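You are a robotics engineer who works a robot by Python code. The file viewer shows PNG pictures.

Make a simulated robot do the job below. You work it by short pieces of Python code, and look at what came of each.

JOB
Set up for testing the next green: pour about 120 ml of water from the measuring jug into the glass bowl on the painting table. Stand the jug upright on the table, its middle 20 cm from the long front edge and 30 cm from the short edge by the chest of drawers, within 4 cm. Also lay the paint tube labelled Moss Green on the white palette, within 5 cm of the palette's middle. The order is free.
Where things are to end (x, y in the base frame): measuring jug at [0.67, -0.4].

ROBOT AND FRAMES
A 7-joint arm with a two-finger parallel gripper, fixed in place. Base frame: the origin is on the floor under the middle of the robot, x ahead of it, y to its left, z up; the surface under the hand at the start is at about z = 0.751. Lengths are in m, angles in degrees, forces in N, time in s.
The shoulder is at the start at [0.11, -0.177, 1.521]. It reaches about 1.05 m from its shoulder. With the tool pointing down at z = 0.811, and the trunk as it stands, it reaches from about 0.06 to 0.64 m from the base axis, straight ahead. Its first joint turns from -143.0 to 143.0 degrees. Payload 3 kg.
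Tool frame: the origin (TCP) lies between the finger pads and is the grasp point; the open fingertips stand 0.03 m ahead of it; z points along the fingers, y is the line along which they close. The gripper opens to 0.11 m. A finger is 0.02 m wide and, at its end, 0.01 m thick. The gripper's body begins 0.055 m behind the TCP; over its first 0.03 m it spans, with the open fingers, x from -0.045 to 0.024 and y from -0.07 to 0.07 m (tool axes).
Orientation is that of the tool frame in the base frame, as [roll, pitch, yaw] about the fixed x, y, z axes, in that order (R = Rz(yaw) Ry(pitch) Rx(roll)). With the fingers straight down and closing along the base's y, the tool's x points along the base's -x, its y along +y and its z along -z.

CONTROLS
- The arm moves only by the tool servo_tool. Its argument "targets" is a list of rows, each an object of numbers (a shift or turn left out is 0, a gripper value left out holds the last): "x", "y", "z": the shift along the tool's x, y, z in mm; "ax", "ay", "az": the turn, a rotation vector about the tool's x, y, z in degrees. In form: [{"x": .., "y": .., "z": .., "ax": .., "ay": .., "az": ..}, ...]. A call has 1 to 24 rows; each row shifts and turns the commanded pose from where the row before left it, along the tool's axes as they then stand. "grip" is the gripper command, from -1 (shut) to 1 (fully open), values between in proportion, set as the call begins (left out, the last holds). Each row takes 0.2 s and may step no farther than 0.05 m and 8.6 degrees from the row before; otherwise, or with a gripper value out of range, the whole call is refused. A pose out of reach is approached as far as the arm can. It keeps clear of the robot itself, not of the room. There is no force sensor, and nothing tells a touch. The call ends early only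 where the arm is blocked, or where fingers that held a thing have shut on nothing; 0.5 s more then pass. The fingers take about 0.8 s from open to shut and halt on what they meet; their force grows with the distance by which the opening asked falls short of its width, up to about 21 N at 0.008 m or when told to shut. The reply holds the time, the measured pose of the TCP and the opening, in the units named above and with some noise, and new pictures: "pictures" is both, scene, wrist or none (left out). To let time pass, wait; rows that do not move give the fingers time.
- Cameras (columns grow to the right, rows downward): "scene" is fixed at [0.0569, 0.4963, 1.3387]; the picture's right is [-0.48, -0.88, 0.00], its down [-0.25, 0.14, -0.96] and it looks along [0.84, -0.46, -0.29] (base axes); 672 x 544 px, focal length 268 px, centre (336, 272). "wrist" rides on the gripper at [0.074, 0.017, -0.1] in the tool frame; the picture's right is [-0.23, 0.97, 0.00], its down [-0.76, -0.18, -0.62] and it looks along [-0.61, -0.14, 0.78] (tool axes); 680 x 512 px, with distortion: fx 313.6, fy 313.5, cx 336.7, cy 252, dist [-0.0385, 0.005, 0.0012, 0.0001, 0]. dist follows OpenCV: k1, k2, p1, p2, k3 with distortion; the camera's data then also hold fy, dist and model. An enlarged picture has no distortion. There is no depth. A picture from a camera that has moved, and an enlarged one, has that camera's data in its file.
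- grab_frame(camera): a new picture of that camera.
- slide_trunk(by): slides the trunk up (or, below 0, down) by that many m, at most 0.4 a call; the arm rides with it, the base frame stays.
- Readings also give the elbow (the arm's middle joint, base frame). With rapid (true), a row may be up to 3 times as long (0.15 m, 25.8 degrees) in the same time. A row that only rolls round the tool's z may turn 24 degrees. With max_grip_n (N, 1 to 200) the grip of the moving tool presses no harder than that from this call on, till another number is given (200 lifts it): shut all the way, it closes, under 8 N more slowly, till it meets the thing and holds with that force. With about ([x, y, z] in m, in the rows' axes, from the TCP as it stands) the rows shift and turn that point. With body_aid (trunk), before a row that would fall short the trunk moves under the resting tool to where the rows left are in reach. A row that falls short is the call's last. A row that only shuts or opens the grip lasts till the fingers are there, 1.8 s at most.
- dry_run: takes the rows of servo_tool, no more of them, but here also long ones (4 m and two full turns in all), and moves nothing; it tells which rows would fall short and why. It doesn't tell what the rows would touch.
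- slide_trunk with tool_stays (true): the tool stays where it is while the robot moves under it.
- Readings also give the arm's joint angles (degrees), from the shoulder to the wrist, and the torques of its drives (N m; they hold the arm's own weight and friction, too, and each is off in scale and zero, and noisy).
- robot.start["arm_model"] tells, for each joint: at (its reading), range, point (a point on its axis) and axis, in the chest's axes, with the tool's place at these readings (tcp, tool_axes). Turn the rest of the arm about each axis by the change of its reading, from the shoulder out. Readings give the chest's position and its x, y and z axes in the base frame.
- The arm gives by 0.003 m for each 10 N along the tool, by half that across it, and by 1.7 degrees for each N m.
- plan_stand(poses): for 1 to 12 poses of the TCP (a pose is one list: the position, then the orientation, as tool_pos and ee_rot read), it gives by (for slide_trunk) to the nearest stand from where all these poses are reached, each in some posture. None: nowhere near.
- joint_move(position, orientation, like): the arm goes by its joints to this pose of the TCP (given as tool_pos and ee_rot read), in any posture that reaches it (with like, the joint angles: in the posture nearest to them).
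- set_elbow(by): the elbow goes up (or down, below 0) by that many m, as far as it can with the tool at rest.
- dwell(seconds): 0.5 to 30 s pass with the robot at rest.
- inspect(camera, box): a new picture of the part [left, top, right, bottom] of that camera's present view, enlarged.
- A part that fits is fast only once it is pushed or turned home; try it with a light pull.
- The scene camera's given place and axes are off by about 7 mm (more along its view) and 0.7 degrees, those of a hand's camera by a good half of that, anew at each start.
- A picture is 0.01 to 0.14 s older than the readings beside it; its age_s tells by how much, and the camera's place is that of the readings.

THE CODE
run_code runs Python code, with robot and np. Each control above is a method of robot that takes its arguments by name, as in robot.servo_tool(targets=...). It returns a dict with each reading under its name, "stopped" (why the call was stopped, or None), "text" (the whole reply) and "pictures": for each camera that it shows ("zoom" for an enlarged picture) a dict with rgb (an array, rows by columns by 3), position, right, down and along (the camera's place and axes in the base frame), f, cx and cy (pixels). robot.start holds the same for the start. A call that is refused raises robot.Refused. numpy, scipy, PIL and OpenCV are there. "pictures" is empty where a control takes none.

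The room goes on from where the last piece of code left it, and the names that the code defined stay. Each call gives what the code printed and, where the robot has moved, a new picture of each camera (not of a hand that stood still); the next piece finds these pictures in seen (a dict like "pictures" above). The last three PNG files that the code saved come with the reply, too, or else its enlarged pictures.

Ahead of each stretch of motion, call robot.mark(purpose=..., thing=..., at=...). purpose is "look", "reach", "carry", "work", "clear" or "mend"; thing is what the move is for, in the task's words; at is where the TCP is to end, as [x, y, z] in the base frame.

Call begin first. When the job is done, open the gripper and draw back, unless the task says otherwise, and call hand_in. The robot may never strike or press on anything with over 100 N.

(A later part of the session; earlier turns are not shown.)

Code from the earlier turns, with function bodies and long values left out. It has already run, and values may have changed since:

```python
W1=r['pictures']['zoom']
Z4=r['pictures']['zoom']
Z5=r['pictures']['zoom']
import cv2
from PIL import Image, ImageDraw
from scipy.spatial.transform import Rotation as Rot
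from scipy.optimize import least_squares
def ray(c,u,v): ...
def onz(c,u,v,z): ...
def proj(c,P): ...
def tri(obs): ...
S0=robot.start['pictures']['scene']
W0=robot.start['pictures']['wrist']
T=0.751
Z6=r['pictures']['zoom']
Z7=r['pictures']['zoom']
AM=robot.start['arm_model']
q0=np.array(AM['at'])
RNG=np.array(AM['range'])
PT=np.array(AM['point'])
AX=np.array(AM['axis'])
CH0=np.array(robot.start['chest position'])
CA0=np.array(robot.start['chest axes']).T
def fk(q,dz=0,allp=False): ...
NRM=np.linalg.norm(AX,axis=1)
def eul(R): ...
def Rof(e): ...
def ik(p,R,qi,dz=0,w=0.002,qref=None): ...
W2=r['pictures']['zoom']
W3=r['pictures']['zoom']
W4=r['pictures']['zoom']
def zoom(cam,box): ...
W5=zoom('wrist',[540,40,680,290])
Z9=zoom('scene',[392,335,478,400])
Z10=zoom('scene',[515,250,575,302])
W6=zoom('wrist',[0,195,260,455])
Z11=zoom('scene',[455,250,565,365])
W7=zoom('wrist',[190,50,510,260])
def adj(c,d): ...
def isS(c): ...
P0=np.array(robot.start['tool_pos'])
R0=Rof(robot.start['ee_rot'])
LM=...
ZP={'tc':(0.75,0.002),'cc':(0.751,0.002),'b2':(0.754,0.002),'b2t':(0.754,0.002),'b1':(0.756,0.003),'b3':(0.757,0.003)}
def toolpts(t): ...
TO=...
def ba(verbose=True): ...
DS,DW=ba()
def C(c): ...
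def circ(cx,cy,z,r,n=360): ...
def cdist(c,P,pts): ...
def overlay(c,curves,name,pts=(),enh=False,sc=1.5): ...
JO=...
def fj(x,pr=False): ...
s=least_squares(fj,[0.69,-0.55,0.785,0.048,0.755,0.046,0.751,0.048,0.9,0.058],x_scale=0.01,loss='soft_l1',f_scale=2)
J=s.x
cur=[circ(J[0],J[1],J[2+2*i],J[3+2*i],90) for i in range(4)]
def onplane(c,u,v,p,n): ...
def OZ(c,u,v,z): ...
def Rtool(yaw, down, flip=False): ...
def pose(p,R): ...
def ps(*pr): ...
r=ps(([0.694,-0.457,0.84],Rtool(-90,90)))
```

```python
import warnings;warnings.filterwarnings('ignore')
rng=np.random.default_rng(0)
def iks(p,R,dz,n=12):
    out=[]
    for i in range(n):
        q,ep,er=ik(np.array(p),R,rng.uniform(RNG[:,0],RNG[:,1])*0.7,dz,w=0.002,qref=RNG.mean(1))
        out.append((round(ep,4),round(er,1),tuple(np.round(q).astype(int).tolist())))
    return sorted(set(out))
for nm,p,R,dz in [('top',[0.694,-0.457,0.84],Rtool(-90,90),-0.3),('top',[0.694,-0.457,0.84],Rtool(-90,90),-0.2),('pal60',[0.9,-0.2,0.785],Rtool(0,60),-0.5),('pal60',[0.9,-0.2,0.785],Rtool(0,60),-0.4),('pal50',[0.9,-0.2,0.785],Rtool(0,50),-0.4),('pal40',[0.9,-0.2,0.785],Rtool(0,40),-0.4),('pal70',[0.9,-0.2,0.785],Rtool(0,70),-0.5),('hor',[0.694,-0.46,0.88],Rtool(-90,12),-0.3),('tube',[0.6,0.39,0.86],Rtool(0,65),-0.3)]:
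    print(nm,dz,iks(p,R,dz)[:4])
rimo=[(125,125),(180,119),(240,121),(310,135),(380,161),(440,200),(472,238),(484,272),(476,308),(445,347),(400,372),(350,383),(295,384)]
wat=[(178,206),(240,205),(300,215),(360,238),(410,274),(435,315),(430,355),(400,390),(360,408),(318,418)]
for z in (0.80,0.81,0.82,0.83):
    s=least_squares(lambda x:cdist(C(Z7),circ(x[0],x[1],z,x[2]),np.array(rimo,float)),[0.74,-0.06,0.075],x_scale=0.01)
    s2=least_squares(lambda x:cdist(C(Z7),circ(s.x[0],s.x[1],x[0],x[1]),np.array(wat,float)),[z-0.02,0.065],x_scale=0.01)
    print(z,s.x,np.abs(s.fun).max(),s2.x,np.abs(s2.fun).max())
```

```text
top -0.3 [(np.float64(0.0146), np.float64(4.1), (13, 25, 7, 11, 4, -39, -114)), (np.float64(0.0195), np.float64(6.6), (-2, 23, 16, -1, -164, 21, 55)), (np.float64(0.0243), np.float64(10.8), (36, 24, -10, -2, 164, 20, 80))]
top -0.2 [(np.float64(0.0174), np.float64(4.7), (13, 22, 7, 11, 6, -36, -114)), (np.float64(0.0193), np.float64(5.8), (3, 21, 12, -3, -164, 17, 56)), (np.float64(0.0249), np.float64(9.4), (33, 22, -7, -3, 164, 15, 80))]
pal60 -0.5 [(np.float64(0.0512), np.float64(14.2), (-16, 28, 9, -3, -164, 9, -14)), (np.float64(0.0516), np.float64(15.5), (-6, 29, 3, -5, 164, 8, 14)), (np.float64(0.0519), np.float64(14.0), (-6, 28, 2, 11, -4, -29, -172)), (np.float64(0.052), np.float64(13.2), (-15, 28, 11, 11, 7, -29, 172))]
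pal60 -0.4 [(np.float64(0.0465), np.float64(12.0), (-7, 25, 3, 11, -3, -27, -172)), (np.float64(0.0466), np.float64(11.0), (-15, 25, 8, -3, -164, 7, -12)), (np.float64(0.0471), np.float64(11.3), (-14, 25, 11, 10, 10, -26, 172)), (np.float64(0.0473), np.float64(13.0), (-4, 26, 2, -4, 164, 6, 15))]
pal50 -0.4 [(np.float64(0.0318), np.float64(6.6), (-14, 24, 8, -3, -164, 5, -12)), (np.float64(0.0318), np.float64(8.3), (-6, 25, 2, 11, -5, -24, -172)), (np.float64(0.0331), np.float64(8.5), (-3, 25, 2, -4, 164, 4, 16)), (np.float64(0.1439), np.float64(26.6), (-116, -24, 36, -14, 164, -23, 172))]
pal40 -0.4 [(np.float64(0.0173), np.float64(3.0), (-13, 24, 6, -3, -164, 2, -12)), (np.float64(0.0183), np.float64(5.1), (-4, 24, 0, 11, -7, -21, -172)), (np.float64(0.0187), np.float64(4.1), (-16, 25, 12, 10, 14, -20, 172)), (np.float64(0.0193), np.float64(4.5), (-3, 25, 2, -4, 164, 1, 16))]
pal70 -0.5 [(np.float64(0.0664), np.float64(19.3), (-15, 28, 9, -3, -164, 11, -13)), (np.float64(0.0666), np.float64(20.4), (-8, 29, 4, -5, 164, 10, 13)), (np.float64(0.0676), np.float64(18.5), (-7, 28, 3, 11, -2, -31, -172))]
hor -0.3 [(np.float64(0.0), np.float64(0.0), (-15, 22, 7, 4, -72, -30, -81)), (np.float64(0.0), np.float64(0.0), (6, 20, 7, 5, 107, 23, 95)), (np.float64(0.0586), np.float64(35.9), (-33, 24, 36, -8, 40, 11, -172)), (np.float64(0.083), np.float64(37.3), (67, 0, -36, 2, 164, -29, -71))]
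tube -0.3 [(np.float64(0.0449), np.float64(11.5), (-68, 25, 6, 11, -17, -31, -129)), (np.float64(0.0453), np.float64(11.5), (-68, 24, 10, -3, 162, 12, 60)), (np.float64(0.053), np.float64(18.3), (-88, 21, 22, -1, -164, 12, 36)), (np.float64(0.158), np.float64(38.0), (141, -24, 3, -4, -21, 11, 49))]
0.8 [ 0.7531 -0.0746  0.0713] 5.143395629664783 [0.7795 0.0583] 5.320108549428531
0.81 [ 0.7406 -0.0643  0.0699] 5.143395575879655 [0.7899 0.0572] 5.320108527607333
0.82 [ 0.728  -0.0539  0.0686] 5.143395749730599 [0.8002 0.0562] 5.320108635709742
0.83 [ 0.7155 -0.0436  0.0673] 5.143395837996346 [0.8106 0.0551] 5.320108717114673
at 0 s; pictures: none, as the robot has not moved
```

```python
CHAIN=[(0,0.085),(1,.065),(1,.065),(1,.065),(2,.065),(2,.065),(3,.065),(3,.065),(3,.065),(3,.065),(4,.06),(5,.065),(5,.065),(5,.06),(6,.135)]
UA=AX/NRM[:,None]
R=np.eye(3);LA={}
for j,L in CHAIN:
    if j not in LA: LA[j]=R.T@UA[j]
    R=R@Rot.from_rotvec(LA[j]*np.radians(q0[j])).as_matrix()
RT=R.T@np.array(AM['tool_axes']).T; D0=UA[0]
print(LA,RT)
def rod(a,t):
    K=np.array([[0,-a[2],a[1]],[a[2],0,-a[0]],[-a[1],a[0],0]]);return np.eye(3)+np.sin(t)*K+(1-np.cos(t))*K@K
def fk(q,dz=0,allp=False):
    R=np.eye(3);p=PT[0].copy();pts=[p];Rs=[rod(LA[j],np.radians(q[j])) for j in range(7)]
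    for j,L in CHAIN:
        R=R@Rs[j];p=p+R@D0*L;pts.append(p)
    c=CH0+[0,0,dz]
    if allp: return CA0@p+c,CA0@R@RT,np.array(pts)@CA0.T+c
    return CA0@p+c,CA0@R@RT
print(fk(q0,0,True))
def iks(p,R,dz,n=10):
    out=[]
    for i in range(n):
        q,ep,er=ik(np.array(p),R,rng.uniform(RNG[:,0],RNG[:,1])*0.7,dz,w=0.002,qref=RNG.mean(1))
        out.append((float(round(ep,3)),float(round(er)),tuple(np.round(q).astype(int).tolist())))
    return sorted(set(out))
for nm,p,R,dz in [('top',[0.694,-0.457,0.84],Rtool(-90,90),-0.3),('top',[0.694,-0.457,0.84],Rtool(-90,90),-0.2),('pal60',[0.9,-0.2,0.785],Rtool(0,60),-0.5),('pal60',[0.9,-0.2,0.785],Rtool(0,60),-0.4),('pal50',[0.9,-0.2,0.785],Rtool(0,50),-0.4),('pal70',[0.9,-0.2,0.785],Rtool(0,70),-0.5),('hor',[0.694,-0.46,0.88],Rtool(-90,12),-0.3),('tube',[0.6,0.39,0.86],Rtool(0,65),-0.3)]:
    print(nm,dz,iks(p,R,dz)[:4])
```

```text
{0: array([ 0.0014, -0.0026, -1.    ]), 1: array([-0.0001, -1.    ,  0.0026]), 2: array([-1.    ,  0.0001, -0.0015]), 3: array([-0.0001, -1.    ,  0.0026]), 4: array([ 0.0019, -0.0026, -1.    ]), 5: array([-0.    , -1.    ,  0.0026]), 6: array([ 0.0019, -0.0026, -1.    ])} [[-1.      0.0001  0.0019]
 [ 0.0001  1.     -0.0026]
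 [-0.0019 -0.0026 -1.    ]]
(array([ 0.5089, -0.5632,  1.0325]), array([[-1.    ,  0.0003,  0.0004],
       [ 0.0003,  1.    , -0.0016],
       [-0.0004, -0.0016, -1.    ]]), array([[ 0.1093, -0.1784,  1.5208],
       [ 0.1093, -0.1784,  1.4358],
       [ 0.1237, -0.1799,  1.3724],
       [ 0.1518, -0.1827,  1.3139],
       [ 0.1922, -0.1867,  1.2631],
       [ 0.2212, -0.2278,  1.2219],
       [ 0.2279, -0.2904,  1.2058],
       [ 0.2487, -0.3518,  1.2019],
       [ 0.282 , -0.407 ,  1.2106],
       [ 0.3249, -0.4513,  1.2312],
       [ 0.3739, -0.481 ,  1.2619],
       [ 0.4191, -0.5084,  1.2903],
       [ 0.4736, -0.5415,  1.2777],
       [ 0.5089, -0.5629,  1.2275],
       [ 0.5089, -0.563 ,  1.1675],
       [ 0.5089, -0.5632,  1.0325]]))
top -0.3 [(0.0, 0.0, (-7, 27, 23, 9, 8, -39, -125)), (0.0, 0.0, (63, 29, -26, 5, -2, -36, -103)), (0.005, 3.0, (-11, 25, 27, 10, -164, 39, 56)), (0.008, 4.0, (-117, -24, 27, -11, -17, 39, 72))]
top -0.2 [(0.0, 0.0, (-123, -24, 22, -7, -13, 35, 72)), (0.0, 0.0, (14, 21, 9, 13, 9, -39, -116)), (0.0, 0.0, (33, 21, -6, 13, -6, -39, -115)), (0.002, 1.0, (-1, 22, 20, 10, -164, 36, 60))]
pal60 -0.5 [(0.0, 0.0, (-18, 33, 13, 4, 1, -29, 171)), (0.001, 0.0, (26, 36, -16, 1, 5, -25, -172)), (0.006, 6.0, (33, 37, -19, -1, -164, 23, 4)), (0.013, 7.0, (-19, 28, 17, 11, -164, 32, -9))]
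pal60 -0.4 [(0.0, 0.0, (-23, 30, 17, 4, 6, -25, 169)), (0.0, 0.0, (28, 30, -18, 3, -3, -24, -172)), (0.008, 4.0, (-23, 26, 19, 8, -164, 28, -10)), (0.01, 5.0, (28, 26, -20, 9, 164, 28, 7))]
pal50 -0.4 [(0.0, 0.0, (-39, 29, 28, 3, 14, -21, 162)), (0.0, 0.0, (-24, 24, 20, 11, -162, 26, -6)), (0.0, 0.0, (30, 24, -21, 11, 164, 26, 3)), (0.0, 0.0, (43, 29, -28, 4, -12, -21, -167))]
pal70 -0.5 [(0.011, 4.0, (-9, 36, 7, 0, -1, -28, 172)), (0.013, 5.0, (17, 36, -10, 0, 3, -28, -172)), (0.022, 13.0, (-10, 30, 11, 9, -164, 33, -8)), (0.023, 13.0, (15, 29, -13, 10, 164, 33, 6))]
hor -0.3 [(0.0, 0.0, (-124, -18, 36, -4, 68, -34, -91)), (0.0, 0.0, (-43, 17, 30, 8, -44, -29, -100)), (0.0, 0.0, (21, 16, -16, 14, 80, 30, 71)), (0.0, 0.0, (41, 37, -33, -12, -51, -30, -52))]
tube -0.3 [(0.0, 0.0, (-48, 29, -7, 5, 158, 31, 56)), (0.0, 0.0, (-39, 32, -12, 1, -20, -29, -117)), (0.014, 5.0, (124, -24, 1, -13, -22, 34, 48)), (0.033, 14.0, (91, -22, -28, -12, -164, -31, -137))]
at 0 s; pictures: none, as the robot has not moved
```

```python
from scipy.spatial.transform import Slerp
# water left vs tilt
def jug_grid(n=121,m=145):
    zs=(np.arange(m)+.5)/m*0.142;xs=(np.arange(n)+.5)/n*2-1
    r=0.0475+(0.0572-0.0475)*zs/0.142
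    X=r[:,None]*xs[None];Zz=zs[:,None]+0*X+0.0025
    dV=2*r[:,None]*np.sqrt(1-xs**2)[None]*(2*r[:,None]/n)*(0.142/m)*1e6
    return X,Zz,dV
GX,GZ,GV=jug_grid(301,300)
def vleft(t,rl):
    t=np.radians(t);h=GZ*np.cos(t)-GX*np.sin(t);return GV[h<0.1445*np.cos(t)-rl*np.sin(t)].sum()
print('total',GV.sum(),'now',GV[GZ<0.0327].sum(),'250?',GV[GZ<0.0356].sum(),'500?',GV[GZ<0.0658].sum())
for t in range(54,80,2):print(t,round(vleft(t,0.0572)),round(vleft(t,0.0695)))
def rows_between(p0,R0_,poses):
    rows=[];p=np.array(p0,float);R=R0_
    for p1,R1 in poses:
        d=R.T@(np.array(p1)-p)*1000;a=Rot.from_matrix(R.T@R1).as_rotvec(degrees=True)
        rows.append(dict(x=float(d[0]),y=float(d[1]),z=float(d[2]),ax=float(a[0]),ay=float(a[1]),az=float(a[2])));p=np.array(p1);R=R1
    return rows
r=robot.dry_run(targets=rows_between(P0,R0,[([0.62,-0.42,1.05],Rtool(-120,50)),([0.69,-0.40,1.05],Rtool(-90,12))]));print(r)
```

```text
total 1226.134538669777 now 224.22941546198507 250? 246.2393486607982 500? 491.86627853064874
54 519 382
56 474 336
58 429 291
60 384 250
62 341 210
64 300 173
66 260 139
68 222 108
70 187 80
72 153 56
74 122 35
76 93 19
78 67 7
{'stopped': None, 'text': 'would fall short: row 1, 2 (row 1: joint 3, 6 at its end (1 is at the shoulder); short by 0.176 m and 68.0 degrees; another posture of the arm reaches the last pose; with body_aid the robot looks for a place from which the rows are in reach)', 'would fall short': 'row 1, 2 (row 1: joint 3, 6 at its end (1 is at the shoulder); short by 0.176 m and 68.0 degrees; another posture of the arm reaches the last pose; with body_aid the robot looks for a place from which the rows are in reach)', 'pictures': {}}
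at 0 s; pictures: scene, wrist
```

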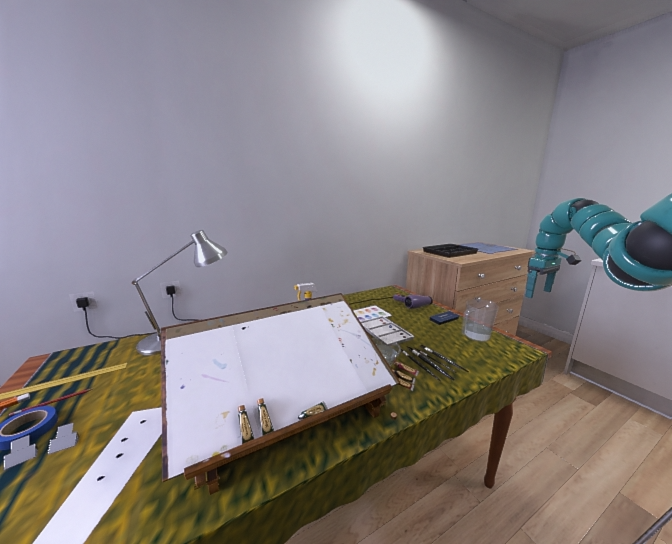

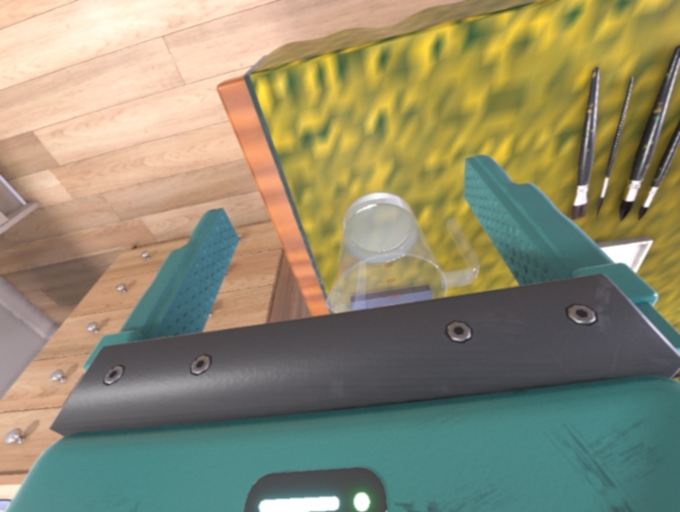

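```python
def jac(q,dz):
    R=np.eye(3);p=PT[0].copy();Rs=[rod(LA[j],np.radians(q[j])) for j in range(7)];L_=[]
    for j,L in CHAIN:
        L_.append((j,p,R@LA[j]));R=R@Rs[j];p=p+R@D0*L
    Jm=np.zeros((6,7))
    for j,pp,a in L_: Jm[:3,j]+=CA0@np.cross(a,p-pp);Jm[3:,j]+=CA0@a
    return CA0@p+CH0+[0,0,dz],CA0@R@RT,Jm
def dik(p,R,q,dz,it=30,k0=0.0):
    q=np.array(q,float)
    for i in range(it):
        pp,RR,Jm=jac(q,dz);e=np.r_[p-pp,Rot.from_matrix(R@RR.T).as_rotvec()]
        if np.linalg.norm(e)<2e-4 and i>0:break
        free=np.ones(7,bool)
        for _ in range(3):
            Jf=Jm*free;Ji=Jf.T@np.linalg.inv(Jf@Jf.T+1e-4*np.eye(6))
            dq=Ji@e
            if i==0: dq=dq+(np.diag(free*1.)-Ji@Jf)@(-k0*np.radians(q-RNG.mean(1)))
            dq=np.degrees(dq);dq*=min(1,8/np.abs(dq).max())
            bad=((q+dq>RNG[:,1])&(q>=RNG[:,1]-1e-6))|((q+dq<RNG[:,0])&(q<=RNG[:,0]+1e-6))
            if not (bad&free).any():break
            free&=~bad
        q=np.clip(q+dq,RNG[:,0],RNG[:,1])
    return q,np.linalg.norm(e[:3]),np.degrees(np.linalg.norm(e[3:]))
def lin(a,b,n):
    sl=Slerp([0,1],Rot.from_matrix([a[1],b[1]]))
    return [(np.array(a[0])+(np.array(b[0])-a[0])*t,sl(t).as_matrix()) for t in np.arange(1,n+1)/n]
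def sim(poses,q,dz,every=1,k0=0.0,tag=''):
    for i,(p,R) in enumerate(poses):
        q,ep,er=dik(np.array(p),R,q,dz,k0=k0)
        if (i+1)%every==0 or i==len(poses)-1 or ep>0.003:
            pts=fk(q,dz,True)[2];m=pts[:-1][pts[:-1,0]>0.40]
            print(tag,i,np.round(p,3),np.round(q).astype(int),'err %.3f %.1f'%(ep,er),'elbow',np.round(pts[9],2),'low',np.round(m[m[:,2].argmin()],2) if len(m) else None)
    return q
def Rjug(h,t): return (Rot.from_euler('z',h,degrees=True)*Rot.from_euler('y',t,degrees=True)).as_matrix()
GD=10
GP=np.array([-0.092,0,0.131]);GR=Rtool(0,GD)   # tool in jug frame (x to spout, origin base centre)
LIP=np.array([0.070,0,0.1445])
def jpose(base,h,t=0): Rj=Rjug(h,t);return np.array(base)+Rj@GP,Rj@GR
def lpose(lip,h,t): Rj=Rjug(h,t);return np.array(lip)+Rj@(GP-LIP),Rj@GR
for dz in (-0.2,-0.28,-0.36):
    print('=== dz',dz);q=np.clip(q0,RNG[:,0],RNG[:,1])
    for d in np.linspace(0,dz,15): q,ep,er=dik(P0,R0,q,d,k0=0.05)
    print(np.round(q),ep)
    g=jpose([0.694,-0.549,T],-90);pre=(g[0]+[0,0.06,0.04],g[1])
    q=sim(lin((P0,R0),pre,20)+lin(pre,g,4),q,dz,12,0.05,'reach')
    H=65
    path=[jpose([0.694,-0.549,T+0.05*t],-90) for t in (0.3,0.6,1)]+[jpose([0.694+0.06*np.sin(np.pi*t),-0.549+0.35*t,T+0.05],-90+(H+90)*t) for t in np.linspace(0,1,30)]
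    q=sim(path,q,dz,6,0.05,'carry')
    q=sim([lpose([0.73,-0.09,0.93-0.09*t],H,72*t) for t in np.linspace(0,1,16)],q,dz,8,0.05,'pour')
```

```text
3] low [ 0.51 -0.3   0.98]
carry 25 [ 0.654 -0.326  0.932] [  28    7   36   36   88  -12 -172] err 0.114 3.0 elbow [ 0.24 -0.42  0.94] low [ 0.5  -0.28  1.  ]
carry 26 [ 0.653 -0.321  0.932] [  29    7   36   37   92  -12 -172] err 0.145 3.7 elbow [ 0.24 -0.42  0.95] low [ 0.49 -0.26  1.01]
carry 27 [ 0.653 -0.316  0.932] [  26    8   36   37   95  -13 -172] err 0.175 4.6 elbow [ 0.26 -0.41  0.96] low [ 0.5  -0.24  1.02]
carry 28 [ 0.653 -0.311  0.932] [  23    9   36   37   98  -13 -172] err 0.205 5.5 elbow [ 0.28 -0.41  0.97] low [ 0.5  -0.21  1.04]
carry 29 [ 0.653 -0.305  0.932] [  23    9   30   34   93  -16 -172] err 0.155 20.1 elbow [ 0.29 -0.41  0.94] low [ 0.42 -0.33  1.05]
carry 30 [ 0.653 -0.298  0.932] [  26   10   28   34   93  -16 -172] err 0.143 27.0 elbow [ 0.29 -0.42  0.94] low [ 0.42 -0.35  1.05]
carry 31 [ 0.654 -0.29   0.932] [  27   10   24   34   93  -19 -172] err 0.151 30.8 elbow [ 0.3  -0.42  0.93] low [ 0.42 -0.35  1.06]
carry 32 [ 0.655 -0.282  0.932] [  29   11   19   33   93  -22 -172] err 0.168 33.1 elbow [ 0.32 -0.41  0.93] low [ 0.42 -0.36  1.08]
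pour 0 [ 0.662 -0.237  0.917] [  28   11   17   33   93  -23 -172] err 0.177 30.5 elbow [ 0.33 -0.4   0.92] low [ 0.43 -0.35  1.08]
pour 1 [ 0.661 -0.237  0.924] [  29   12   13   33   93  -26 -172] err 0.181 28.7 elbow [ 0.35 -0.4   0.93] low [ 0.43 -0.35  1.09]
pour 2 [ 0.662 -0.237  0.932] [  31   14    8   32   93  -30 -172] err 0.185 26.6 elbow [ 0.37 -0.4   0.94] low [ 0.4  -0.39  1.06]
pour 3 [ 0.662 -0.235  0.939] [  34   15    4   32   93  -33 -172] err 0.188 24.4 elbow [ 0.39 -0.4   0.95] low [ 0.41 -0.4   1.08]
pour 4 [ 0.663 -0.233  0.947] [  35   16    1   31   93  -36 -172] err 0.189 22.4 elbow [ 0.4  -0.4   0.97] low [ 0.4  -0.4   0.97]
pour 5 [ 0.665 -0.229  0.954] [  36   17   -1   30   93  -38 -172] err 0.189 20.6 elbow [ 0.41 -0.39  0.99] low [ 0.41 -0.39  0.99]
pour 6 [ 0.667 -0.225  0.96 ] [  27   18    9   34  107  -39 -172] err 0.207 3.5 elbow [ 0.41 -0.38  1.01] low [ 0.41 -0.38  1.01]
pour 7 [ 0.67  -0.219  0.966] [  23   18   13   33  109  -39 -172] err 0.200 3.3 elbow [ 0.41 -0.38  1.03] low [ 0.41 -0.38  1.03]
pour 8 [ 0.673 -0.213  0.972] [  23   17   14   34  109  -39 -172] err 0.197 3.6 elbow [ 0.4  -0.38  1.01] low [ 0.4  -0.36  1.08]
pour 9 [ 0.676 -0.205  0.977] [  20   17   17   34  111  -39 -172] err 0.195 4.1 elbow [ 0.4  -0.38  1.02] low [ 0.4  -0.35  1.08]
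pour 10 [ 0.68  -0.197  0.981] [  14   18   21   34  114  -39 -172] err 0.196 4.0 elbow [ 0.4  -0.37  1.04] low [ 0.4  -0.37  1.04]
pour 11 [ 0.684 -0.189  0.985] [  11   18   25   34  116  -39 -172] err 0.197 4.4 elbow [ 0.4  -0.36  1.05] low [ 0.4  -0.36  1.05]
pour 12 [ 0.688 -0.179  0.988] [   6   18   29   34  118  -39 -172] err 0.204 4.5 elbow [ 0.4  -0.35  1.06] low [ 0.4  -0.35  1.06]
pour 13 [ 0.693 -0.169  0.989] [   2   18   33   34  122  -39 -172] err 0.225 4.2 elbow [ 0.4  -0.34  1.07] low [ 0.47 -0.13  1.08]
pour 14 [ 0.698 -0.158  0.99 ] [  -2   17   36   34  123  -39 -172] err 0.226 4.4 elbow [ 0.39 -0.33  1.07] low [ 0.47 -0.12  1.06]
pour 15 [ 0.703 -0.147  0.99 ] [   0   17   36   36  123  -39 -172] err 0.244 5.3 elbow [ 0.38 -0.33  1.06] low [ 0.46 -0.12  1.04]
=== dz -0.36
[ -9.  37.  32.   5. -22. -39. -65.] 0.11492625067842108
reach 0 [ 0.521 -0.556  1.025] [-14  37  33   6 -27 -39 -69] err 0.099 1.6 elbow [ 0.46 -0.37  1.12] low [ 0.55 -0.57  1.07]
reach 1 [ 0.53  -0.548  1.02 ] [-18  37  33   6 -32 -39 -72] err 0.082 1.4 elbow [ 0.47 -0.35  1.12] low [ 0.4  -0.25  1.07]
reach 2 [ 0.539 -0.54   1.014] [-21  37  33   7 -37 -39 -75] err 0.063 1.2 elbow [ 0.48 -0.32  1.13] low [ 0.41 -0.23  1.07]
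reach 3 [ 0.548 -0.531  1.009] [-24  37  33   7 -42 -39 -78] err 0.043 0.9 elbow [ 0.49 -0.3   1.13] low [ 0.41 -0.21  1.08]
reach 4 [ 0.557 -0.523  1.003] [-26  37  32   7 -47 -39 -81] err 0.022 0.5 elbow [ 0.5  -0.28  1.13] low [ 0.41 -0.2   1.08]
reach 11 [ 0.621 -0.464  0.965] [-35  28  29  10 -51 -38 -97] err 0.000 0.0 elbow [ 0.53 -0.18  1.02] low [ 0.41 -0.14  0.97]
reach 23 [ 0.694 -0.457  0.882] [ -42   17   30   10  -46  -31 -108] err 0.000 0.0 elbow [ 0.49 -0.17  0.87] low [ 0.43 -0.16  0.86]
carry 5 [ 0.69  -0.434  0.932] [ -40   12   36   18  -25  -34 -118] err 0.000 0.0 elbow [ 0.45 -0.21  0.87] low [ 0.45 -0.21  0.87]
carry 11 [ 0.677 -0.385  0.932] [  -4    8   35   33    7  -34 -120] err 0.000 0.0 elbow [ 0.36 -0.32  0.87] low [ 0.43 -0.24  0.93]
carry 17 [ 0.665 -0.356  0.932] [  23    9   36   37   40  -23 -126] err 0.000 0.0 elbow [ 0.28 -0.41  0.88] low [ 0.54 -0.32  0.96]
carry 23 [ 0.656 -0.334  0.932] [  27   10   36   32   96  -12 -172] err 0.052 10.0 elbow [ 0.25 -0.44  0.89] low [ 0.41 -0.39  0.98]
carry 24 [ 0.655 -0.33   0.932] [  28   11   36   32   96  -12 -172] err 0.065 10.7 elbow [ 0.25 -0.45  0.9 ] low [ 0.41 -0.4   0.99]
carry 25 [ 0.654 -0.326  0.932] [  30   11   36   33   96  -13 -172] err 0.076 14.2 elbow [ 0.25 -0.45  0.91] low [ 0.4  -0.4   1.01]
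carry 26 [ 0.653 -0.321  0.932] [  31   12   34   33   96  -14 -172] err 0.093 18.7 elbow [ 0.25 -0.46  0.91] low [ 0.52 -0.37  1.03]
carry 27 [ 0.653 -0.316  0.932] [  33   13   31   32   96  -16 -172] err 0.110 22.9 elbow [ 0.26 -0.46  0.91] low [ 0.51 -0.37  1.04]
carry 28 [ 0.653 -0.311  0.932] [  35   14   27   32   96  -17 -172] err 0.125 26.6 elbow [ 0.27 -0.47  0.9 ] low [ 0.51 -0.38  1.06]
carry 29 [ 0.653 -0.305  0.932] [  36   14   23   32   96  -19 -172] err 0.140 29.8 elbow [ 0.29 -0.47  0.9 ] low [ 0.45 -0.4   1.07]
carry 30 [ 0.653 -0.298  0.932] [  38   15   19   32   96  -21 -172] err 0.154 32.2 elbow [ 0.3  -0.47  0.9 ] low [ 0.45 -0.41  1.08]
carry 31 [ 0.654 -0.29   0.932] [  41   16   13   31   96  -24 -172] err 0.169 33.7 elbow [ 0.32 -0.47  0.89] low [ 0.45 -0.41  1.09]
carry 32 [ 0.655 -0.282  0.932] [  43   16    8   31   96  -26 -172] err 0.184 34.3 elbow [ 0.34 -0.46  0.9 ] low [ 0.4  -0.45  1.07]
pour 0 [ 0.662 -0.237  0.917] [  43   16    5   30   96  -28 -172] err 0.203 30.2 elbow [ 0.36 -0.45  0.89] low [ 0.41 -0.44  1.07]
pour 1 [ 0.661 -0.237  0.924] [  43   17    1   30   96  -30 -172] err 0.197 27.9 elbow [ 0.37 -0.44  0.9 ] low [ 0.42 -0.43  1.07]
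pour 2 [ 0.662 -0.237  0.932] [  44   17   -2   30   96  -33 -172] err 0.193 23.8 elbow [ 0.39 -0.43  0.91] low [ 0.42 -0.42  1.09]
pour 3 [ 0.662 -0.235  0.939] [  39   18   -4   31   96  -39 -172] err 0.191 9.3 elbow [ 0.41 -0.39  0.92] low [ 0.41 -0.39  0.92]
pour 4 [ 0.663 -0.233  0.947] [  33   19    2   32  103  -39 -172] err 0.194 3.4 elbow [ 0.41 -0.39  0.95] low [ 0.41 -0.39  0.95]
pour 5 [ 0.665 -0.229  0.954] [  30   20    6   32  106  -39 -172] err 0.186 3.2 elbow [ 0.42 -0.4   0.96] low [ 0.42 -0.4   0.96]
pour 6 [ 0.667 -0.225  0.96 ] [  26   20   10   32  109  -39 -172] err 0.180 3.0 elbow [ 0.42 -0.39  0.98] low [ 0.42 -0.39  0.98]
pour 7 [ 0.67  -0.219  0.966] [  24   20   12   32  111  -39 -172] err 0.179 3.1 elbow [ 0.41 -0.39  0.97] low [ 0.41 -0.39  0.97]
pour 8 [ 0.673 -0.213  0.972] [  22   20   15   32  113  -39 -172] err 0.181 3.9 elbow [ 0.41 -0.39  0.98] low [ 0.41 -0.39  0.98]
pour 9 [ 0.676 -0.205  0.977] [  17   20   20   32  117  -39 -172] err 0.185 4.0 elbow [ 0.41 -0.38  0.99] low [ 0.41 -0.38  0.99]
pour 10 [ 0.68  -0.197  0.981] [  13   20   24   32  120  -39 -172] err 0.192 4.3 elbow [ 0.41 -0.38  1.  ] low [ 0.41 -0.38  1.  ]
pour 11 [ 0.684 -0.189  0.985] [   8   20   28   33  123  -39 -172] err 0.202 4.6 elbow [ 0.4  -0.37  1.01] low [ 0.4  -0.37  1.01]
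pour 12 [ 0.688 -0.179  0.988] [   4   20   32   33  127  -39 -172] err 0.229 4.6 elbow [ 0.4  -0.36  1.02] low [ 0.47 -0.14  1.05]
pour 13 [ 0.693 -0.169  0.989] [   0   20   36   33  129  -39 -172] err 0.230 4.4 elbow [ 0.39 -0.34  1.02] low [ 0.47 -0.13  1.03]
pour 14 [ 0.698 -0.158  0.99 ] [   2   19   36   35  129  -39 -172] err 0.248 5.2 elbow [ 0.38 -0.35  1.02] low [ 0.46 -0.14  1.01]
pour 15 [ 0.703 -0.147  0.99 ] [   5   19   36   36  130  -39 -172] err 0.271 6.2 elbow [ 0.37 -0.35  1.01] low [ 0.45 -0.14  0.99]
at 0 s; pictures: none, as the robot has not moved
```

```python
import time
def sim2(poses,q,dz,k0=0.0):
    worst=0;Q=[q];low=9;mm=9
    for p,R in poses:
        q,ep,er=dik(np.array(p),R,q,dz,it=12,k0=k0);worst=max(worst,ep+er*0.003);Q.append(q)
        if worst>0.02:return None
        pts=fk(q,dz,True)[2];m=pts[:-2][pts[:-2,0]>0.38]
        if len(m):low=min(low,m[:,2].min())
    Q=np.array(Q);marg=(np.minimum(Q-RNG[:,0],RNG[:,1]-Q)).min(0)
    return Q,worst,low,marg,np.abs(np.diff(Q,axis=0)).max()
JB=np.array([0.694,-0.549,T]);BC=np.array([0.741,-0.064,0.81])
def ss(t):return t*t*(3-2*t)
def jugpath(H,bulge):
    u=np.array([np.cos(np.radians(H)),np.sin(np.radians(H)),0])
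    lip0=BC-0.05*u+[0,0,0.15];b1=lip0-Rjug(H,0)@LIP;b0=JB+[0,0,0.05]
    path=[jpose(JB+[0,0,0.05*t],-90) for t in (0.5,1)]+[jpose(b0+(b1-b0)*t+[bulge*np.sin(np.pi*t),0,0],-90+(H+90)*t) for t in np.linspace(0,1,22)[1:]]
    lip1=BC-0.025*u+[0,0,0.035]
    path+=[lpose(lip0+(lip1-lip0)*t,H,76*t) for t in np.linspace(0,1,11)[1:]]
    return path
t0=time.time()
for flip in (False,True):
  GR=Rtool(0,GD,flip)
  for dz in (-0.22,-0.3):
    g=jpose(JB,-90);sols=[]
    for i in range(60):
        qi=rng.uniform(RNG[:,0],RNG[:,1])*0.8;qi[0]=rng.uniform(-50,50);qi[1]=15;qi[3]=12
        q,ep,er=dik(g[0],g[1],qi,dz,it=60)
        if ep<1e-3 and er<0.2 and abs(q[0])<80 and all(np.abs(q-s).max()>22 for s in sols):sols.append(q)
    print('flip',flip,'dz',dz,len(sols))
    for q in sorted(sols,key=lambda q:(np.sign(q[5]),q[0])):
        for H,b in ((55,0.05),(55,0.15)):
            r=sim2(jugpath(H,b),q,dz)
            if r: print('  ',np.round(q).astype(int),H,b,'->',np.round(r[0][-1]).astype(int),'err %.3f low %.2f step %.0f'%(r[1],r[2],r[4]),np.round(r[3]).astype(int))
print(time.time()-t0)
```

```text
flip False dz -0.22 9
flip False dz -0.3 7
flip True dz -0.22 7
flip True dz -0.3 8
7.070489406585693
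at 0 s; pictures: none, as the robot has not moved
```

```python
def allsol(p,R,dz,n=80,sep=22):
    sols=[]
    for i in range(n):
        qi=rng.uniform(RNG[:,0],RNG[:,1])*0.8;qi[0]=rng.uniform(-60,60);qi[1]=15;qi[3]=12
        q,ep,er=dik(np.array(p),R,qi,dz,it=60)
        if ep<1e-3 and er<0.2 and abs(q[0])<95 and all(np.abs(q-s).max()>sep for s in sols):sols.append(q)
    return sorted(sols,key=lambda q:(np.sign(q[5]),q[0]))
GR=Rtool(0,GD,False)
for dz in (-0.26,):
    P=jugpath(55,0.12)
    for i in (0,6,10,14,18,22,26,29,32):
        print(i,np.round(P[i][0],3))
        for q in allsol(*P[i],dz,sep=30): print('     ',np.round(q).astype(int),np.round(fk(q,dz,True)[2][9],2))
```

```text
0 [ 0.694 -0.457  0.907]
      [-44  17  29   7 -47 -29 -96] [ 0.48 -0.16  0.94]
      [ -37   34   29  -12 -104  -25  -53] [ 0.54 -0.15  1.08]
      [ -11   16    9   15  -69  -32 -108] [ 0.49 -0.18  0.89]
      [  23   16  -18   13 -104  -30 -105] [ 0.49 -0.17  0.9 ]
      [  56   18  -36    3 -112  -34  -87] [ 0.48 -0.22  0.96]
      [-20  15  15  14 120  32  74] [ 0.48 -0.19  0.9 ]
      [ 42  16 -29   9  64  31  83] [ 0.48 -0.19  0.93]
6 [ 0.718 -0.381  0.935]
      [ -30    6   36   24   -7  -31 -108] [ 0.39 -0.27  0.92]
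      [   7   10  -11   25  -75  -21 -143] [ 0.41 -0.13  0.86]
      [  32    7  -36   21 -119  -14 -133] [ 0.4  -0.09  0.92]
      [-18   8  21  26 149  30  57] [ 0.4  -0.24  0.87]
      [ 16   9 -22  24  89  18  37] [ 0.41 -0.1   0.88]
10 [ 0.72  -0.34   0.938]
      [  -8    4   36   30    9  -24 -115] [ 0.33 -0.33  0.92]
      [   4    6    4   31  -21  -22 -159] [ 0.36 -0.22  0.83]
      [ 24   5 -36  29 -43 -12 146] [ 0.37 -0.08  0.92]
      [  2   6  10  31 164  23  29] [ 0.35 -0.25  0.84]
      [ 20   5 -30  29 138  14 -26] [ 0.37 -0.09  0.9 ]
14 [ 0.7   -0.309  0.941]
      [  15    5   23   32   37  -17 -160] [ 0.29 -0.36  0.87]
      [ 21   5   3  33  26 -22 172] [ 0.32 -0.28  0.83]
      [ 29   4 -34  33  -8 -25 116] [ 0.36 -0.13  0.91]
      [  10    4   36   31 -141   13   40] [ 0.28 -0.39  0.92]
      [  20    5    9   33 -150   20    0] [ 0.31 -0.31  0.83]
18 [ 0.662 -0.278  0.944]
      [ 18   5  32  29 106 -14 150] [ 0.26 -0.42  0.91]
      [ 36   6   1  31  64 -27 146] [ 0.31 -0.33  0.83]
      [ 43   4 -21  32  32 -35 126] [ 0.35 -0.24  0.86]
      [ 16   5  36  28 -67  12 -33] [ 0.25 -0.42  0.92]
      [  32    6   10   30 -105   23  -29] [ 0.29 -0.36  0.84]
      [  43    4  -20   32 -145   35  -52] [ 0.35 -0.25  0.85]
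22 [ 0.619 -0.238  0.947]
      [ 10   7  36  23 142 -23 117] [ 0.28 -0.43  0.92]
      [ 33   9  10  26 100 -30 132] [ 0.32 -0.4   0.85]
      [ 50   8 -13  27  67 -39 129] [ 0.35 -0.33  0.85]
      [ 16   8  30  24 -49  24 -58] [ 0.28 -0.43  0.9 ]
      [ 37   9   5  27 -86  32 -47] [ 0.32 -0.38  0.85]
26 [ 0.634 -0.217  0.984]
      [  6  14  36  25 115 -32 148] [ 0.35 -0.42  1.02]
      [ 27  15  10  28  84 -39 156] [ 0.4  -0.4   0.97]
      [  7  14  35  25 -66  32 -32] [ 0.36 -0.42  1.02]
29 [ 0.66  -0.179  1.001]
32 [ 0.697 -0.127  0.999]
at 0 s; pictures: none, as the robot has not moved
```

```python
def best(p,R,dz):
    # max joint margin (fraction of half range), ignoring joint 7
    bst=None
    for qi in ([0,15,10,15,0,-30,0],[0,15,10,15,90,-30,0],[0,15,10,15,-90,-30,0],[10,10,10,20,0,20,0]):
        qi=np.array(qi,float)
        Rq=fk(qi,dz)[1];M=Rq.T@R;qi[6]=np.clip(np.degrees(np.arctan2(M[1,0]-M[0,1],M[0,0]+M[1,1])),-170,170)
        sv=RNG[6].copy();RNG[6]=[-720,720]
        q,ep,er=dik(np.array(p),R,qi,dz,it=80);RNG[6]=sv
        if ep<1e-3 and er<0.2: return q
    return None
dzs=(-0.05,-0.1,-0.15,-0.2,-0.25,-0.3,-0.35,-0.4)
print(dzs)
for gd,gp in ((0,[-0.092,0,0.126]),(12,[-0.092,0,0.131]),(25,[-0.09,0,0.136]),(90,[-0.092,0,0.095])):
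    GR=Rtool(0,gd);GP=np.array(gp)
    print('grip',gd,'grasp',''.join('X' if best(*jpose(JB,-90),dz) is not None else '.' for dz in dzs))
    for H in (30,60,90,120,150,180):
        u=np.array([np.cos(np.radians(H)),np.sin(np.radians(H)),0])
        print('    H',H,*[''.join('X' if best(*P,dz) is not None else '.' for dz in dzs) for P in (lpose(BC-0.04*u+[0,0,0.09],H,40),lpose(BC-0.025*u+[0,0,0.03],H,69),lpose(BC-0.025*u+[0,0,0.03],H,77),jpose([0.675,-0.4,T],H))])
```

```text
(-0.05, -0.1, -0.15, -0.2, -0.25, -0.3, -0.35, -0.4)
grip 0 grasp ..XXXXXX
    H 30 XX...XXX XXXX.... XX...... XXXXXXXX
    H 60 XXXXXXX. XXX..... XX...... .....XXX
    H 90 .XXXXXX. XXXXX.X. XXXXXX.. ........
    H 120 ........ ........ ..X..... ........
    H 150 ........ ........ ........ ........
    H 180 ........ ........ ........ ........
grip 12 grasp .XXXXXXX
    H 30 XXXXXXX. X....... X....... XXXXXXXX
    H 60 XXXXX... X....... X...X... ...XXXXX
    H 90 XXXXXXX. XXXXX... XXXXX... ........
    H 120 ........ ..X..... XXXXXX.. ........
    H 150 ........ ........ ........ ........
    H 180 ........ ........ ........ ........
grip 25 grasp XXXXXXXX
    H 30 XXXXX... ........ XXXX.... XXXXXXXX
    H 60 XXX..... XX..X... XXXXX... ..XXXXXX
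    H 90 XXXXX... XXXXXX.. XXXXXX.. ........
    H 120 ........ XXXXXX.. XXXXXXX. ........
    H 150 ........ ........ XXXXXXX. ........
    H 180 ........ ........ XXXXXXX. ........
grip 90 grasp XXXXXXXX
    H 30 XXX..... ........ ........ XXX.....
    H 60 XXXXXX.. ........ ........ XXXXXXXX
    H 90 XXXXXXXX ..XXXXXX ...XXXXX XXXXXXXX
    H 120 XXXXXXXX XXXXXXXX XXXXXXXX ...XXXXX
    H 150 .XXXXXXX XXXXXXXX XXXXXXXX .....X..
    H 180 ..XXXXX. XXXXXXXX XXXXXXXX ....XXX.
at 0 s; pictures: none, as the robot has not moved
```

```python
from scipy.optimize import minimize
HR=(RNG[:,1]-RNG[:,0])/2;MID=RNG.mean(1)
def bestm(p,R,dz,qi):
    def ce(x):
        pp,RR=fk(x[:7]*HR+MID,dz);return np.r_[(pp-p)*5,Rot.from_matrix(RR@R.T).as_rotvec()]
    q,ep,er=dik(np.array(p),R,np.array(qi,float),dz,it=60)
    x0=np.r_[(q-MID)/HR,1.0]
    s=minimize(lambda x:x[7],x0,method='SLSQP',constraints=[dict(type='eq',fun=ce),dict(type='ineq',fun=lambda x:np.r_[x[7]-x[:7],x[7]+x[:7]])],options=dict(maxiter=60))
    return (round(float(s.x[7]),2) if np.abs(ce(s.x)).max()<1e-3 else 9),np.round(s.x[:7]*HR+MID).astype(int)
for gd,gp in ((8,[-0.092,0,0.13]),):
  GR=Rtool(0,gd);GP=np.array(gp)
  for dz in (-0.1,-0.14,-0.18):
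    print('dz',dz,'grasp',*bestm(*jpose(JB,-90),dz,[0,15,10,8,100,25,90]))
    for H in (45,60,75,90):
        u=np.array([np.cos(np.radians(H)),np.sin(np.radians(H)),0])
        print('   H',H,*[x for P,qi in ((lpose(BC-0.04*u+[0,0,0.09],H,35),[10,10,20,20,-60,30,-40]),(lpose(BC-0.025*u+[0,0,0.03],H,69),[10,10,20,20,-90,35,-20]),(lpose(BC-0.025*u+[0,0,0.03],H,77),[10,10,20,20,-90,35,-20])) for x in bestm(*P,dz,qi)])
```

```text
dz -0.1 grasp 9 [  5  21  -3  -2  95  29 123]
   H 45 0.74 [ 14   6  27  30 -92  27 -24] 0.98 [ -29   13   35   21 -109   38  -20] 1.03 [ -45   16   37   16 -125   40  -31]
   H 60 0.79 [  3  10  28  22 -82  31 -52] 0.99 [ -34   15   35   17 -114   38  -46] 1.01 [ -48   18   37   13 -135   40  -55]
   H 75 0.95 [-12  16  30  12 -93  37 -84] 0.98 [ -42   19   35   11 -131   38  -76] 0.96 [ -51   23   35    8 -153   38  -81]
   H 90 0.83 [  31   30   -5   -2 -137   32 -113] 0.94 [ -38   25   29    6 -154   37 -102] 0.97 [ -40   24   28    8 -159   38  -96]
dz -0.14 grasp 0.67 [-23  21  14  -1 108  26 116]
   H 45 0.77 [ 15   8  28  31 -88  28 -20] 1.02 [ -30   14   37   21 -107   40  -20] 1.07 [ -48   18   39   15 -127   42  -33]
   H 60 0.82 [  4  11  29  23 -80  32 -48] 1.03 [ -36   16   37   17 -114   40  -46] 1.05 [ -51   20   38   12 -140   41  -58]
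   H 75 0.98 [-10  17  30  13 -91  38 -79] 1.02 [ -44   21   37   11 -135   40  -78] 0.98 [ -52   26   35    8 -161   38  -84]
   H 90 0.82 [  37   32   -9   -4 -134   32 -111] 0.97 [ -39   27   30    6 -159   38 -103] 1.0 [ -42   26   29    8 -164   39  -98]
dz -0.18 grasp 0.72 [-28  17  17   6 119  28  99]
   H 45 0.78 [ 16  10  28  31 -84  29 -15] 1.06 [ -32   16   38   20 -106   41  -20] 1.11 [ -51   20   40   14 -133   43  -37]
   H 60 0.84 [  4  12  30  23 -77  33 -44] 1.07 [ -38   18   39   16 -116   42  -47] 1.07 [ -55   24   38   11 -151   42  -64]
   H 75 1.01 [ -8  18  30  14 -91  39 -74] 1.04 [ -48   24   38   10 -145   41  -83] 1.02 [ -52   28   35    8 -167   40  -86]
   H 90 0.9 [   4   34   14   -5 -145   35 -118] 1.0 [ -40   29   30    6 -164   39 -103] 1.03 [ -42   28   28    8 -169   40  -99]
at 0 s; pictures: none, as the robot has not moved
```

```python
GD=8;GR=Rtool(0,GD);GP=np.array([-0.091,0,0.129])
def carry_pour(b0,H,bulge,n=22):
    u=np.array([np.cos(np.radians(H)),np.sin(np.radians(H)),0])
    lip0=BC-0.06*u+[0,0,0.17];b1=lip0-Rjug(H,0)@LIP
    path=[jpose(b0+(b1-b0)*t+[bulge*np.sin(np.pi*t),0,0],-90+(H+90)*t) for t in np.linspace(0,1,n)[1:]]
    lip1=BC-0.025*u+[0,0,0.03]
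    pp=[lpose(lip0+(lip1-lip0)*t,H,77*t) for t in np.linspace(0,1,11)[1:]]
    path+=pp+pp[-2::-1]
    b2=np.array([0.675,-0.4,T])
    path+=[jpose(b1+(b2-b1)*t,H+(20-H)*t) for t in np.linspace(0,1,10)]
    return path
g=jpose(JB,-90)
for dg,dp in ((-0.15,-0.03),(-0.15,0.0),(-0.17,-0.03)):
  for qi in ([-25,19,15,2,112,27,108],[0,19,0,2,90,27,108],[-40,19,30,2,130,27,108]):
    q,ep,er=dik(*g,np.array(qi,float),dg)
    print(dg,dp,np.round(q),round(ep,4))
    for H in (40,55):
      for b in (0.03,0.08):
        r=sim2(carry_pour(JB+[0,0,dp-dg],H,b),q,dp,k0=0.03)
        if r: print('    ',H,b,'pour',np.round(r[0][31]).astype(int),'end',np.round(r[0][-1]).astype(int),'err %.3f low %.2f step %.0f'%(r[1],r[2],r[4]),np.round(r[3]).astype(int))
        else: print('    ',H,b,'fail')
```

```text
-0.15 -0.03 [-24.  19.  15.   2. 112.  27. 109.] 0.0
     40 0.03 pour [-37  13  30  18  52 -38 159] end [ 48   5   5  15  96 -24  79] err 0.000 low 0.91 step 27 [93 18  0  7  0  1  2]
     40 0.08 pour [-37  13  30  18  52 -38 159] end [ 48   5   5  15  96 -24  79] err 0.000 low 0.91 step 27 [93 18  0  7  0  1  2]
     55 0.03 pour [-42  15  32  14  49 -37 136] end [ 42   5   8  15 103 -23  78] err 0.000 low 0.91 step 19 [99 18  0  9  0  2 30]
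     55 0.08 pour [-42  15  32  14  49 -37 136] end [ 42   5   8  15 103 -23  78] err 0.000 low 0.91 step 19 [99 18  0 11  0  2 30]
-0.15 -0.03 [  1.  16.  -1.   8.  97.  30. 100.] 0.0
     40 0.03 pour [-37  13  30  18  52 -38 159] end [ 48   5   5  15  96 -24  79] err 0.000 low 0.91 step 27 [93 18  0  7  0  1  2]
     40 0.08 pour [-37  13  30  18  52 -38 159] end [ 48   5   5  15  96 -24  79] err 0.000 low 0.91 step 27 [93 19  0  7  0  1  2]
     55 0.03 pour [-42  15  32  14  49 -37 136] end [ 42   5   8  15 103 -23  78] err 0.000 low 0.91 step 22 [99 19  0  8  0  2 30]
     55 0.08 pour [-42  15  32  14  49 -37 136] end [ 42   5   8  15 103 -23  78] err 0.000 low 0.91 step 24 [99 21  0 11  0  2 30]
-0.15 -0.03 [-25.  19.  15.   2. 112.  27. 109.] 0.0
     40 0.03 pour [-37  13  30  18  52 -38 159] end [ 48   5   5  15  96 -24  79] err 0.000 low 0.91 step 27 [93 18  0  7  0  1  2]
     40 0.08 pour [-37  13  30  18  52 -38 159] end [ 48   5   5  15  96 -24  79] err 0.000 low 0.91 step 27 [93 18  0  7  0  1  2]
     55 0.03 pour [-42  15  32  14  49 -37 136] end [ 42   5   8  15 103 -23  78] err 0.000 low 0.91 step 19 [99 18  0  9  0  2 30]
     55 0.08 pour [-42  15  32  14  49 -37 136] end [ 42   5   8  15 103 -23  78] err 0.000 low 0.91 step 19 [99 18  0 11  0  2 30]
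-0.15 0.0 [-24.  19.  15.   2. 112.  27. 109.] 0.0
     40 0.03 pour [-38  13  30  17  51 -37 157] end [ 48   6   5  13  97 -24  71] err 0.000 low 0.91 step 26 [93 18  0  8  5  2  4]
     40 0.08 pour [-38  13  30  17  51 -37 157] end [ 48   6   5  13  97 -24  71] err 0.000 low 0.91 step 28 [93 18  0  8  1  2  4]
     55 0.03 pour [-44  14  32  13  49 -36 134] end [ 42   6   8  12 104 -24  70] err 0.000 low 0.91 step 19 [97 18  0  9  3  3 32]
     55 0.08 pour [-44  14  32  13  49 -36 134] end [ 42   6   8  12 104 -24  70] err 0.000 low 0.91 step 19 [97 18  0 12  0  3 32]
-0.15 0.0 [  1.  16.  -1.   8.  97.  30. 100.] 0.0
     40 0.03 pour [-38  13  30  17  51 -37 157] end [ 48   6   5  13  97 -24  71] err 0.000 low 0.91 step 29 [93 18  0  8  0  2  4]
     40 0.08 pour [-38  13  30  17  51 -37 157] end [ 48   6   5  13  97 -24  71] err 0.000 low 0.91 step 29 [93 19  0  8  0  2  4]
     55 0.03 pour [-44  14  32  13  49 -36 134] end [ 42   6   8  12 104 -24  70] err 0.000 low 0.91 step 21 [97 19  0  9  0  3 32]
     55 0.08 pour [-44  14  32  13  49 -36 134] end [ 42   6   8  12 104 -24  70] err 0.000 low 0.91 step 25 [97 21  0 12  0  3 32]
-0.15 0.0 [-25.  19.  15.   2. 112.  27. 109.] 0.0
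     40 0.03 pour [-38  13  30  17  51 -37 157] end [ 48   6   5  13  97 -24  71] err 0.000 low 0.91 step 25 [93 18  0  8  7  2  4]
     40 0.08 pour [-38  13  30  17  51 -37 157] end [ 48   6   5  13  97 -24  71] err 0.000 low 0.91 step 27 [93 18  0  8  3  2  4]
     55 0.03 pour [-44  14  32  13  49 -36 134] end [ 42   6   8  12 104 -24  70] err 0.000 low 0.91 step 19 [97 18  0 10  5  3 32]
     55 0.08 pour [-44  14  32  13  49 -36 134] end [ 42   6   8  12 104 -24  70] err 0.000 low 0.91 step 19 [97 18  0 12  2  3 32]
-0.17 -0.03 [-30.  19.  18.   3. 116.  27. 106.] 0.0
     40 0.03 pour [-37  13  30  18  52 -38 159] end [ 48   5   5  15  96 -24  79] err 0.000 low 0.91 step 27 [82 17  0  7  0  1  2]
     40 0.08 pour [-37  13  30  18  52 -38 159] end [ 48   5   5  15  96 -24  79] err 0.000 low 0.91 step 27 [89 18  0  7  0  1  2]
     55 0.03 pour [-42  15  32  14  49 -37 136] end [ 42   5   8  15 103 -23  78] err 0.000 low 0.91 step 27 [78 18  0  9  0  2 30]
     55 0.08 pour [-42  15  32  14  49 -37 136] end [ 42   5   8  15 103 -23  78] err 0.000 low 0.91 step 19 [86 18  0 11  2  2 30]
-0.17 -0.03 [ 1. 16. -1.  9. 97. 30. 95.] 0.0
     40 0.03 pour [-37  13  30  18  52 -38 159] end [ 48   5   5  15  96 -24  79] err 0.000 low 0.91 step 27 [93 18  0  7  0  1  2]
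     40 0.08 pour [-37  13  30  18  52 -38 159] end [ 48   5   5  15  96 -24  79] err 0.000 low 0.91 step 27 [93 19  0  7  0  1  2]
     55 0.03 pour [-42  15  32  14  49 -37 136] end [ 42   5   8  15 103 -23  78] err 0.000 low 0.91 step 22 [99 19  0  8  0  2 30]
     55 0.08 pour [-42  15  32  14  49 -37 136] end [ 42   5   8  15 103 -23  78] err 0.000 low 0.91 step 22 [99 21  0 10  0  2 30]
-0.17 -0.03 [-30.  18.  18.   3. 116.  27. 106.] 0.0
     40 0.03 pour [-37  13  30  18  52 -38 159] end [ 48   5   5  15  96 -24  79] err 0.000 low 0.91 step 27 [91 18  0  7  0  1  2]
     40 0.08 pour [-37  13  30  18  52 -38 159] end [ 48   5   5  15  96 -24  79] err 0.000 low 0.91 step 27 [93 19  0  7  0  1  2]
     55 0.03 pour [-42  15  32  14  49 -37 136] end [ 42   5   8  15 103 -23  78] err 0.000 low 0.91 step 19 [91 19  0  8  0  2 30]
     55 0.08 pour [-42  15  32  14  49 -37 136] end [ 42   5   8  15 103 -23  78] err 0.000 low 0.91 step 19 [92 19  0 11  0  2 30]
at 0 s; pictures: none, as the robot has not moved
```

```python
g=jpose(JB,-90);pre=g[0]+[0,0.055,0.012+0.15]
qp,ep,er=dik(pre,g[1],np.array([-15,17,15,6,112,28,104.]),0);print(pre,np.round(qp),ep)
for t in np.linspace(0,1,11):
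    p,R,pts=fk(q0+(qp-q0)*t,0,True);print(np.round(p,3),np.round(R[:,2],2),np.round(pts[:,2].min(),2))
```

```text
[ 0.694 -0.403  1.042] [-23.  16.  11.   7. 113.  31. 100.] 1.19554860314768e-06
[ 0.509 -0.563  1.032] [ 0. -0. -1.] 1.03
[ 0.626 -0.531  1.04 ] [ 0.36  0.01 -0.93] 1.04
[ 0.727 -0.494  1.073] [ 0.67  0.05 -0.74] 1.07
[ 0.802 -0.462  1.122] [ 0.88  0.05 -0.47] 1.12
[ 0.85  -0.446  1.171] [ 0.98 -0.03 -0.19] 1.17
[ 0.872 -0.447  1.207] [ 0.98 -0.19  0.04] 1.16
[ 0.871 -0.458  1.216] [ 0.9  -0.41  0.17] 1.15
[ 0.852 -0.468  1.197] [ 0.74 -0.64  0.19] 1.14
[ 0.815 -0.468  1.153] [ 0.53 -0.84  0.11] 1.13
[ 0.762 -0.447  1.096] [ 0.28 -0.96 -0.03] 1.1
[ 0.694 -0.403  1.042] [ 0.   -0.99 -0.14] 1.04
at 0 s; pictures: none, as the robot has not moved
```

```python
ST={}
def upd(r):
    global PC,RC,QC
    PC=np.array(r['tool_pos']);RC=Rof(r['ee_rot']);QC=np.array(r['joint angles']);ST.update(r)
    print('t',r['time_s'],'pos',PC,'z-axis',np.round(RC[:,2],3),'gap',r['finger_gap'],'q',QC,'tau',r['joint torques'],'dz %.3f'%(r['chest position'][2]-CH0[2]),'stopped',r['stopped'])
    return r
robot.mark(purpose='reach',thing='measuring jug',at=[float(v) for v in g[0]])
try:
    r=upd(robot.joint_move(position=[float(v) for v in pre],orientation=[float(v) for v in eul(g[1])],like=[float(v) for v in qp]))
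    if r['stopped'] is None and np.linalg.norm(PC-pre)<0.005:
        pts=fk(QC,-0.15,True)[2];print(np.round(pts,2))
        if pts[:-1,2].min()>0.89: r=upd(robot.slide_trunk(by=-0.15))
except robot.Refused as e: print('refused',e)
```

```text
t 7.6 pos [ 0.6936 -0.4024  1.041 ] z-axis [-0.004 -0.991 -0.136] gap 0.1101 q [-19.1  15.8   8.4   8.5 109.8  31.4  97.8] tau [-0.52, 22.14, 3.22, 2.63, -2.48, 0.0, -0.04] dz 0.001 stopped None
[[ 0.11 -0.18  1.37]
 [ 0.11 -0.18  1.29]
 [ 0.13 -0.17  1.22]
 [ 0.16 -0.16  1.17]
 [ 0.2  -0.15  1.12]
 [ 0.25 -0.14  1.08]
 [ 0.3  -0.14  1.04]
 [ 0.36 -0.14  1.  ]
 [ 0.42 -0.14  0.98]
 [ 0.48 -0.14  0.96]
 [ 0.54 -0.13  0.95]
 [ 0.6  -0.13  0.94]
 [ 0.66 -0.15  0.93]
 [ 0.69 -0.21  0.92]
 [ 0.69 -0.27  0.91]
 [ 0.69 -0.4   0.89]]
t 10.1 pos [ 0.6938 -0.4029  0.8917] z-axis [-0.002 -0.991 -0.136] gap 0.1101 q [-19.5  15.7   8.8   8.7 110.2  31.4  97.3] tau [0.2, 21.08, 3.27, 3.49, -2.59, 0.12, 0.01] dz -0.151 stopped None
at 10 s; pictures: scene, wrist
```

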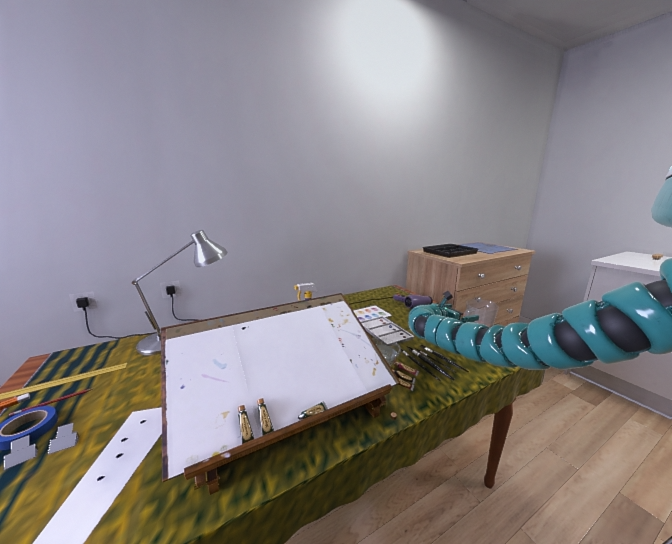

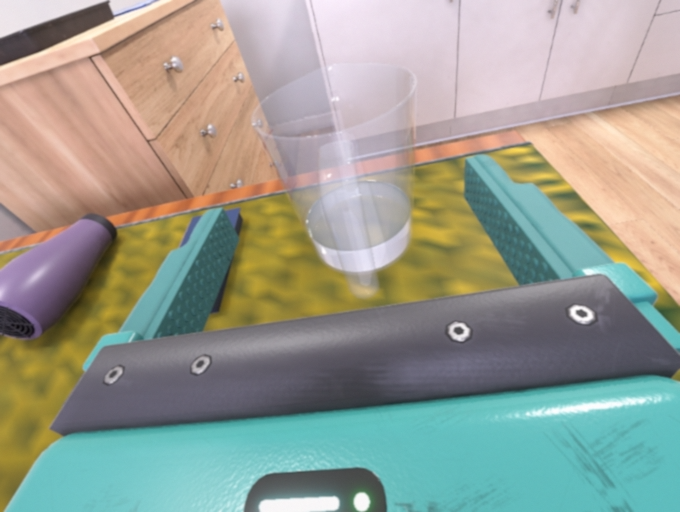

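```python
WA=seen['wrist'];PA,RA=PC.copy(),RC.copy()
A1=zoom('wrist',[230,50,450,310])
A2=zoom('wrist',[290,120,400,215])
def handle_line(rb=0.095,zt=0.1315,rc=0.013):
    a=np.linspace(0,np.pi/2,8)
    return np.r_[[[-r,0,zt] for r in np.linspace(0.058,rb-rc,8)],np.c_[-(rb-rc)-rc*np.sin(a),0*a,zt-rc+rc*np.cos(a)],[[-rb,0,z] for z in np.linspace(zt-rc,0.029,20)]]
def jugcurves(b,Rj):
    L=[circ(0,0,0.0327,0.0498,90),circ(0,0,0,0.0498,90),circ(0,0,0.1445,0.0585,90),handle_line()+[0,0.01,0],handle_line()-[0,0.01,0],np.array([[0.071,0,0.1445]])]
    return [b+P@Rj.T for P in L]
overlay(A1,jugcurves(JB,Rjug(-90,0)),'a.png',enh=True);overlay(A2,jugcurves(JB,Rjug(-90,0)),'b.png',enh=True);overlay(A1,[],'c.png',sc=1.5)
```

```text
at 10 s; pictures: a.png, b.png, c.png
```

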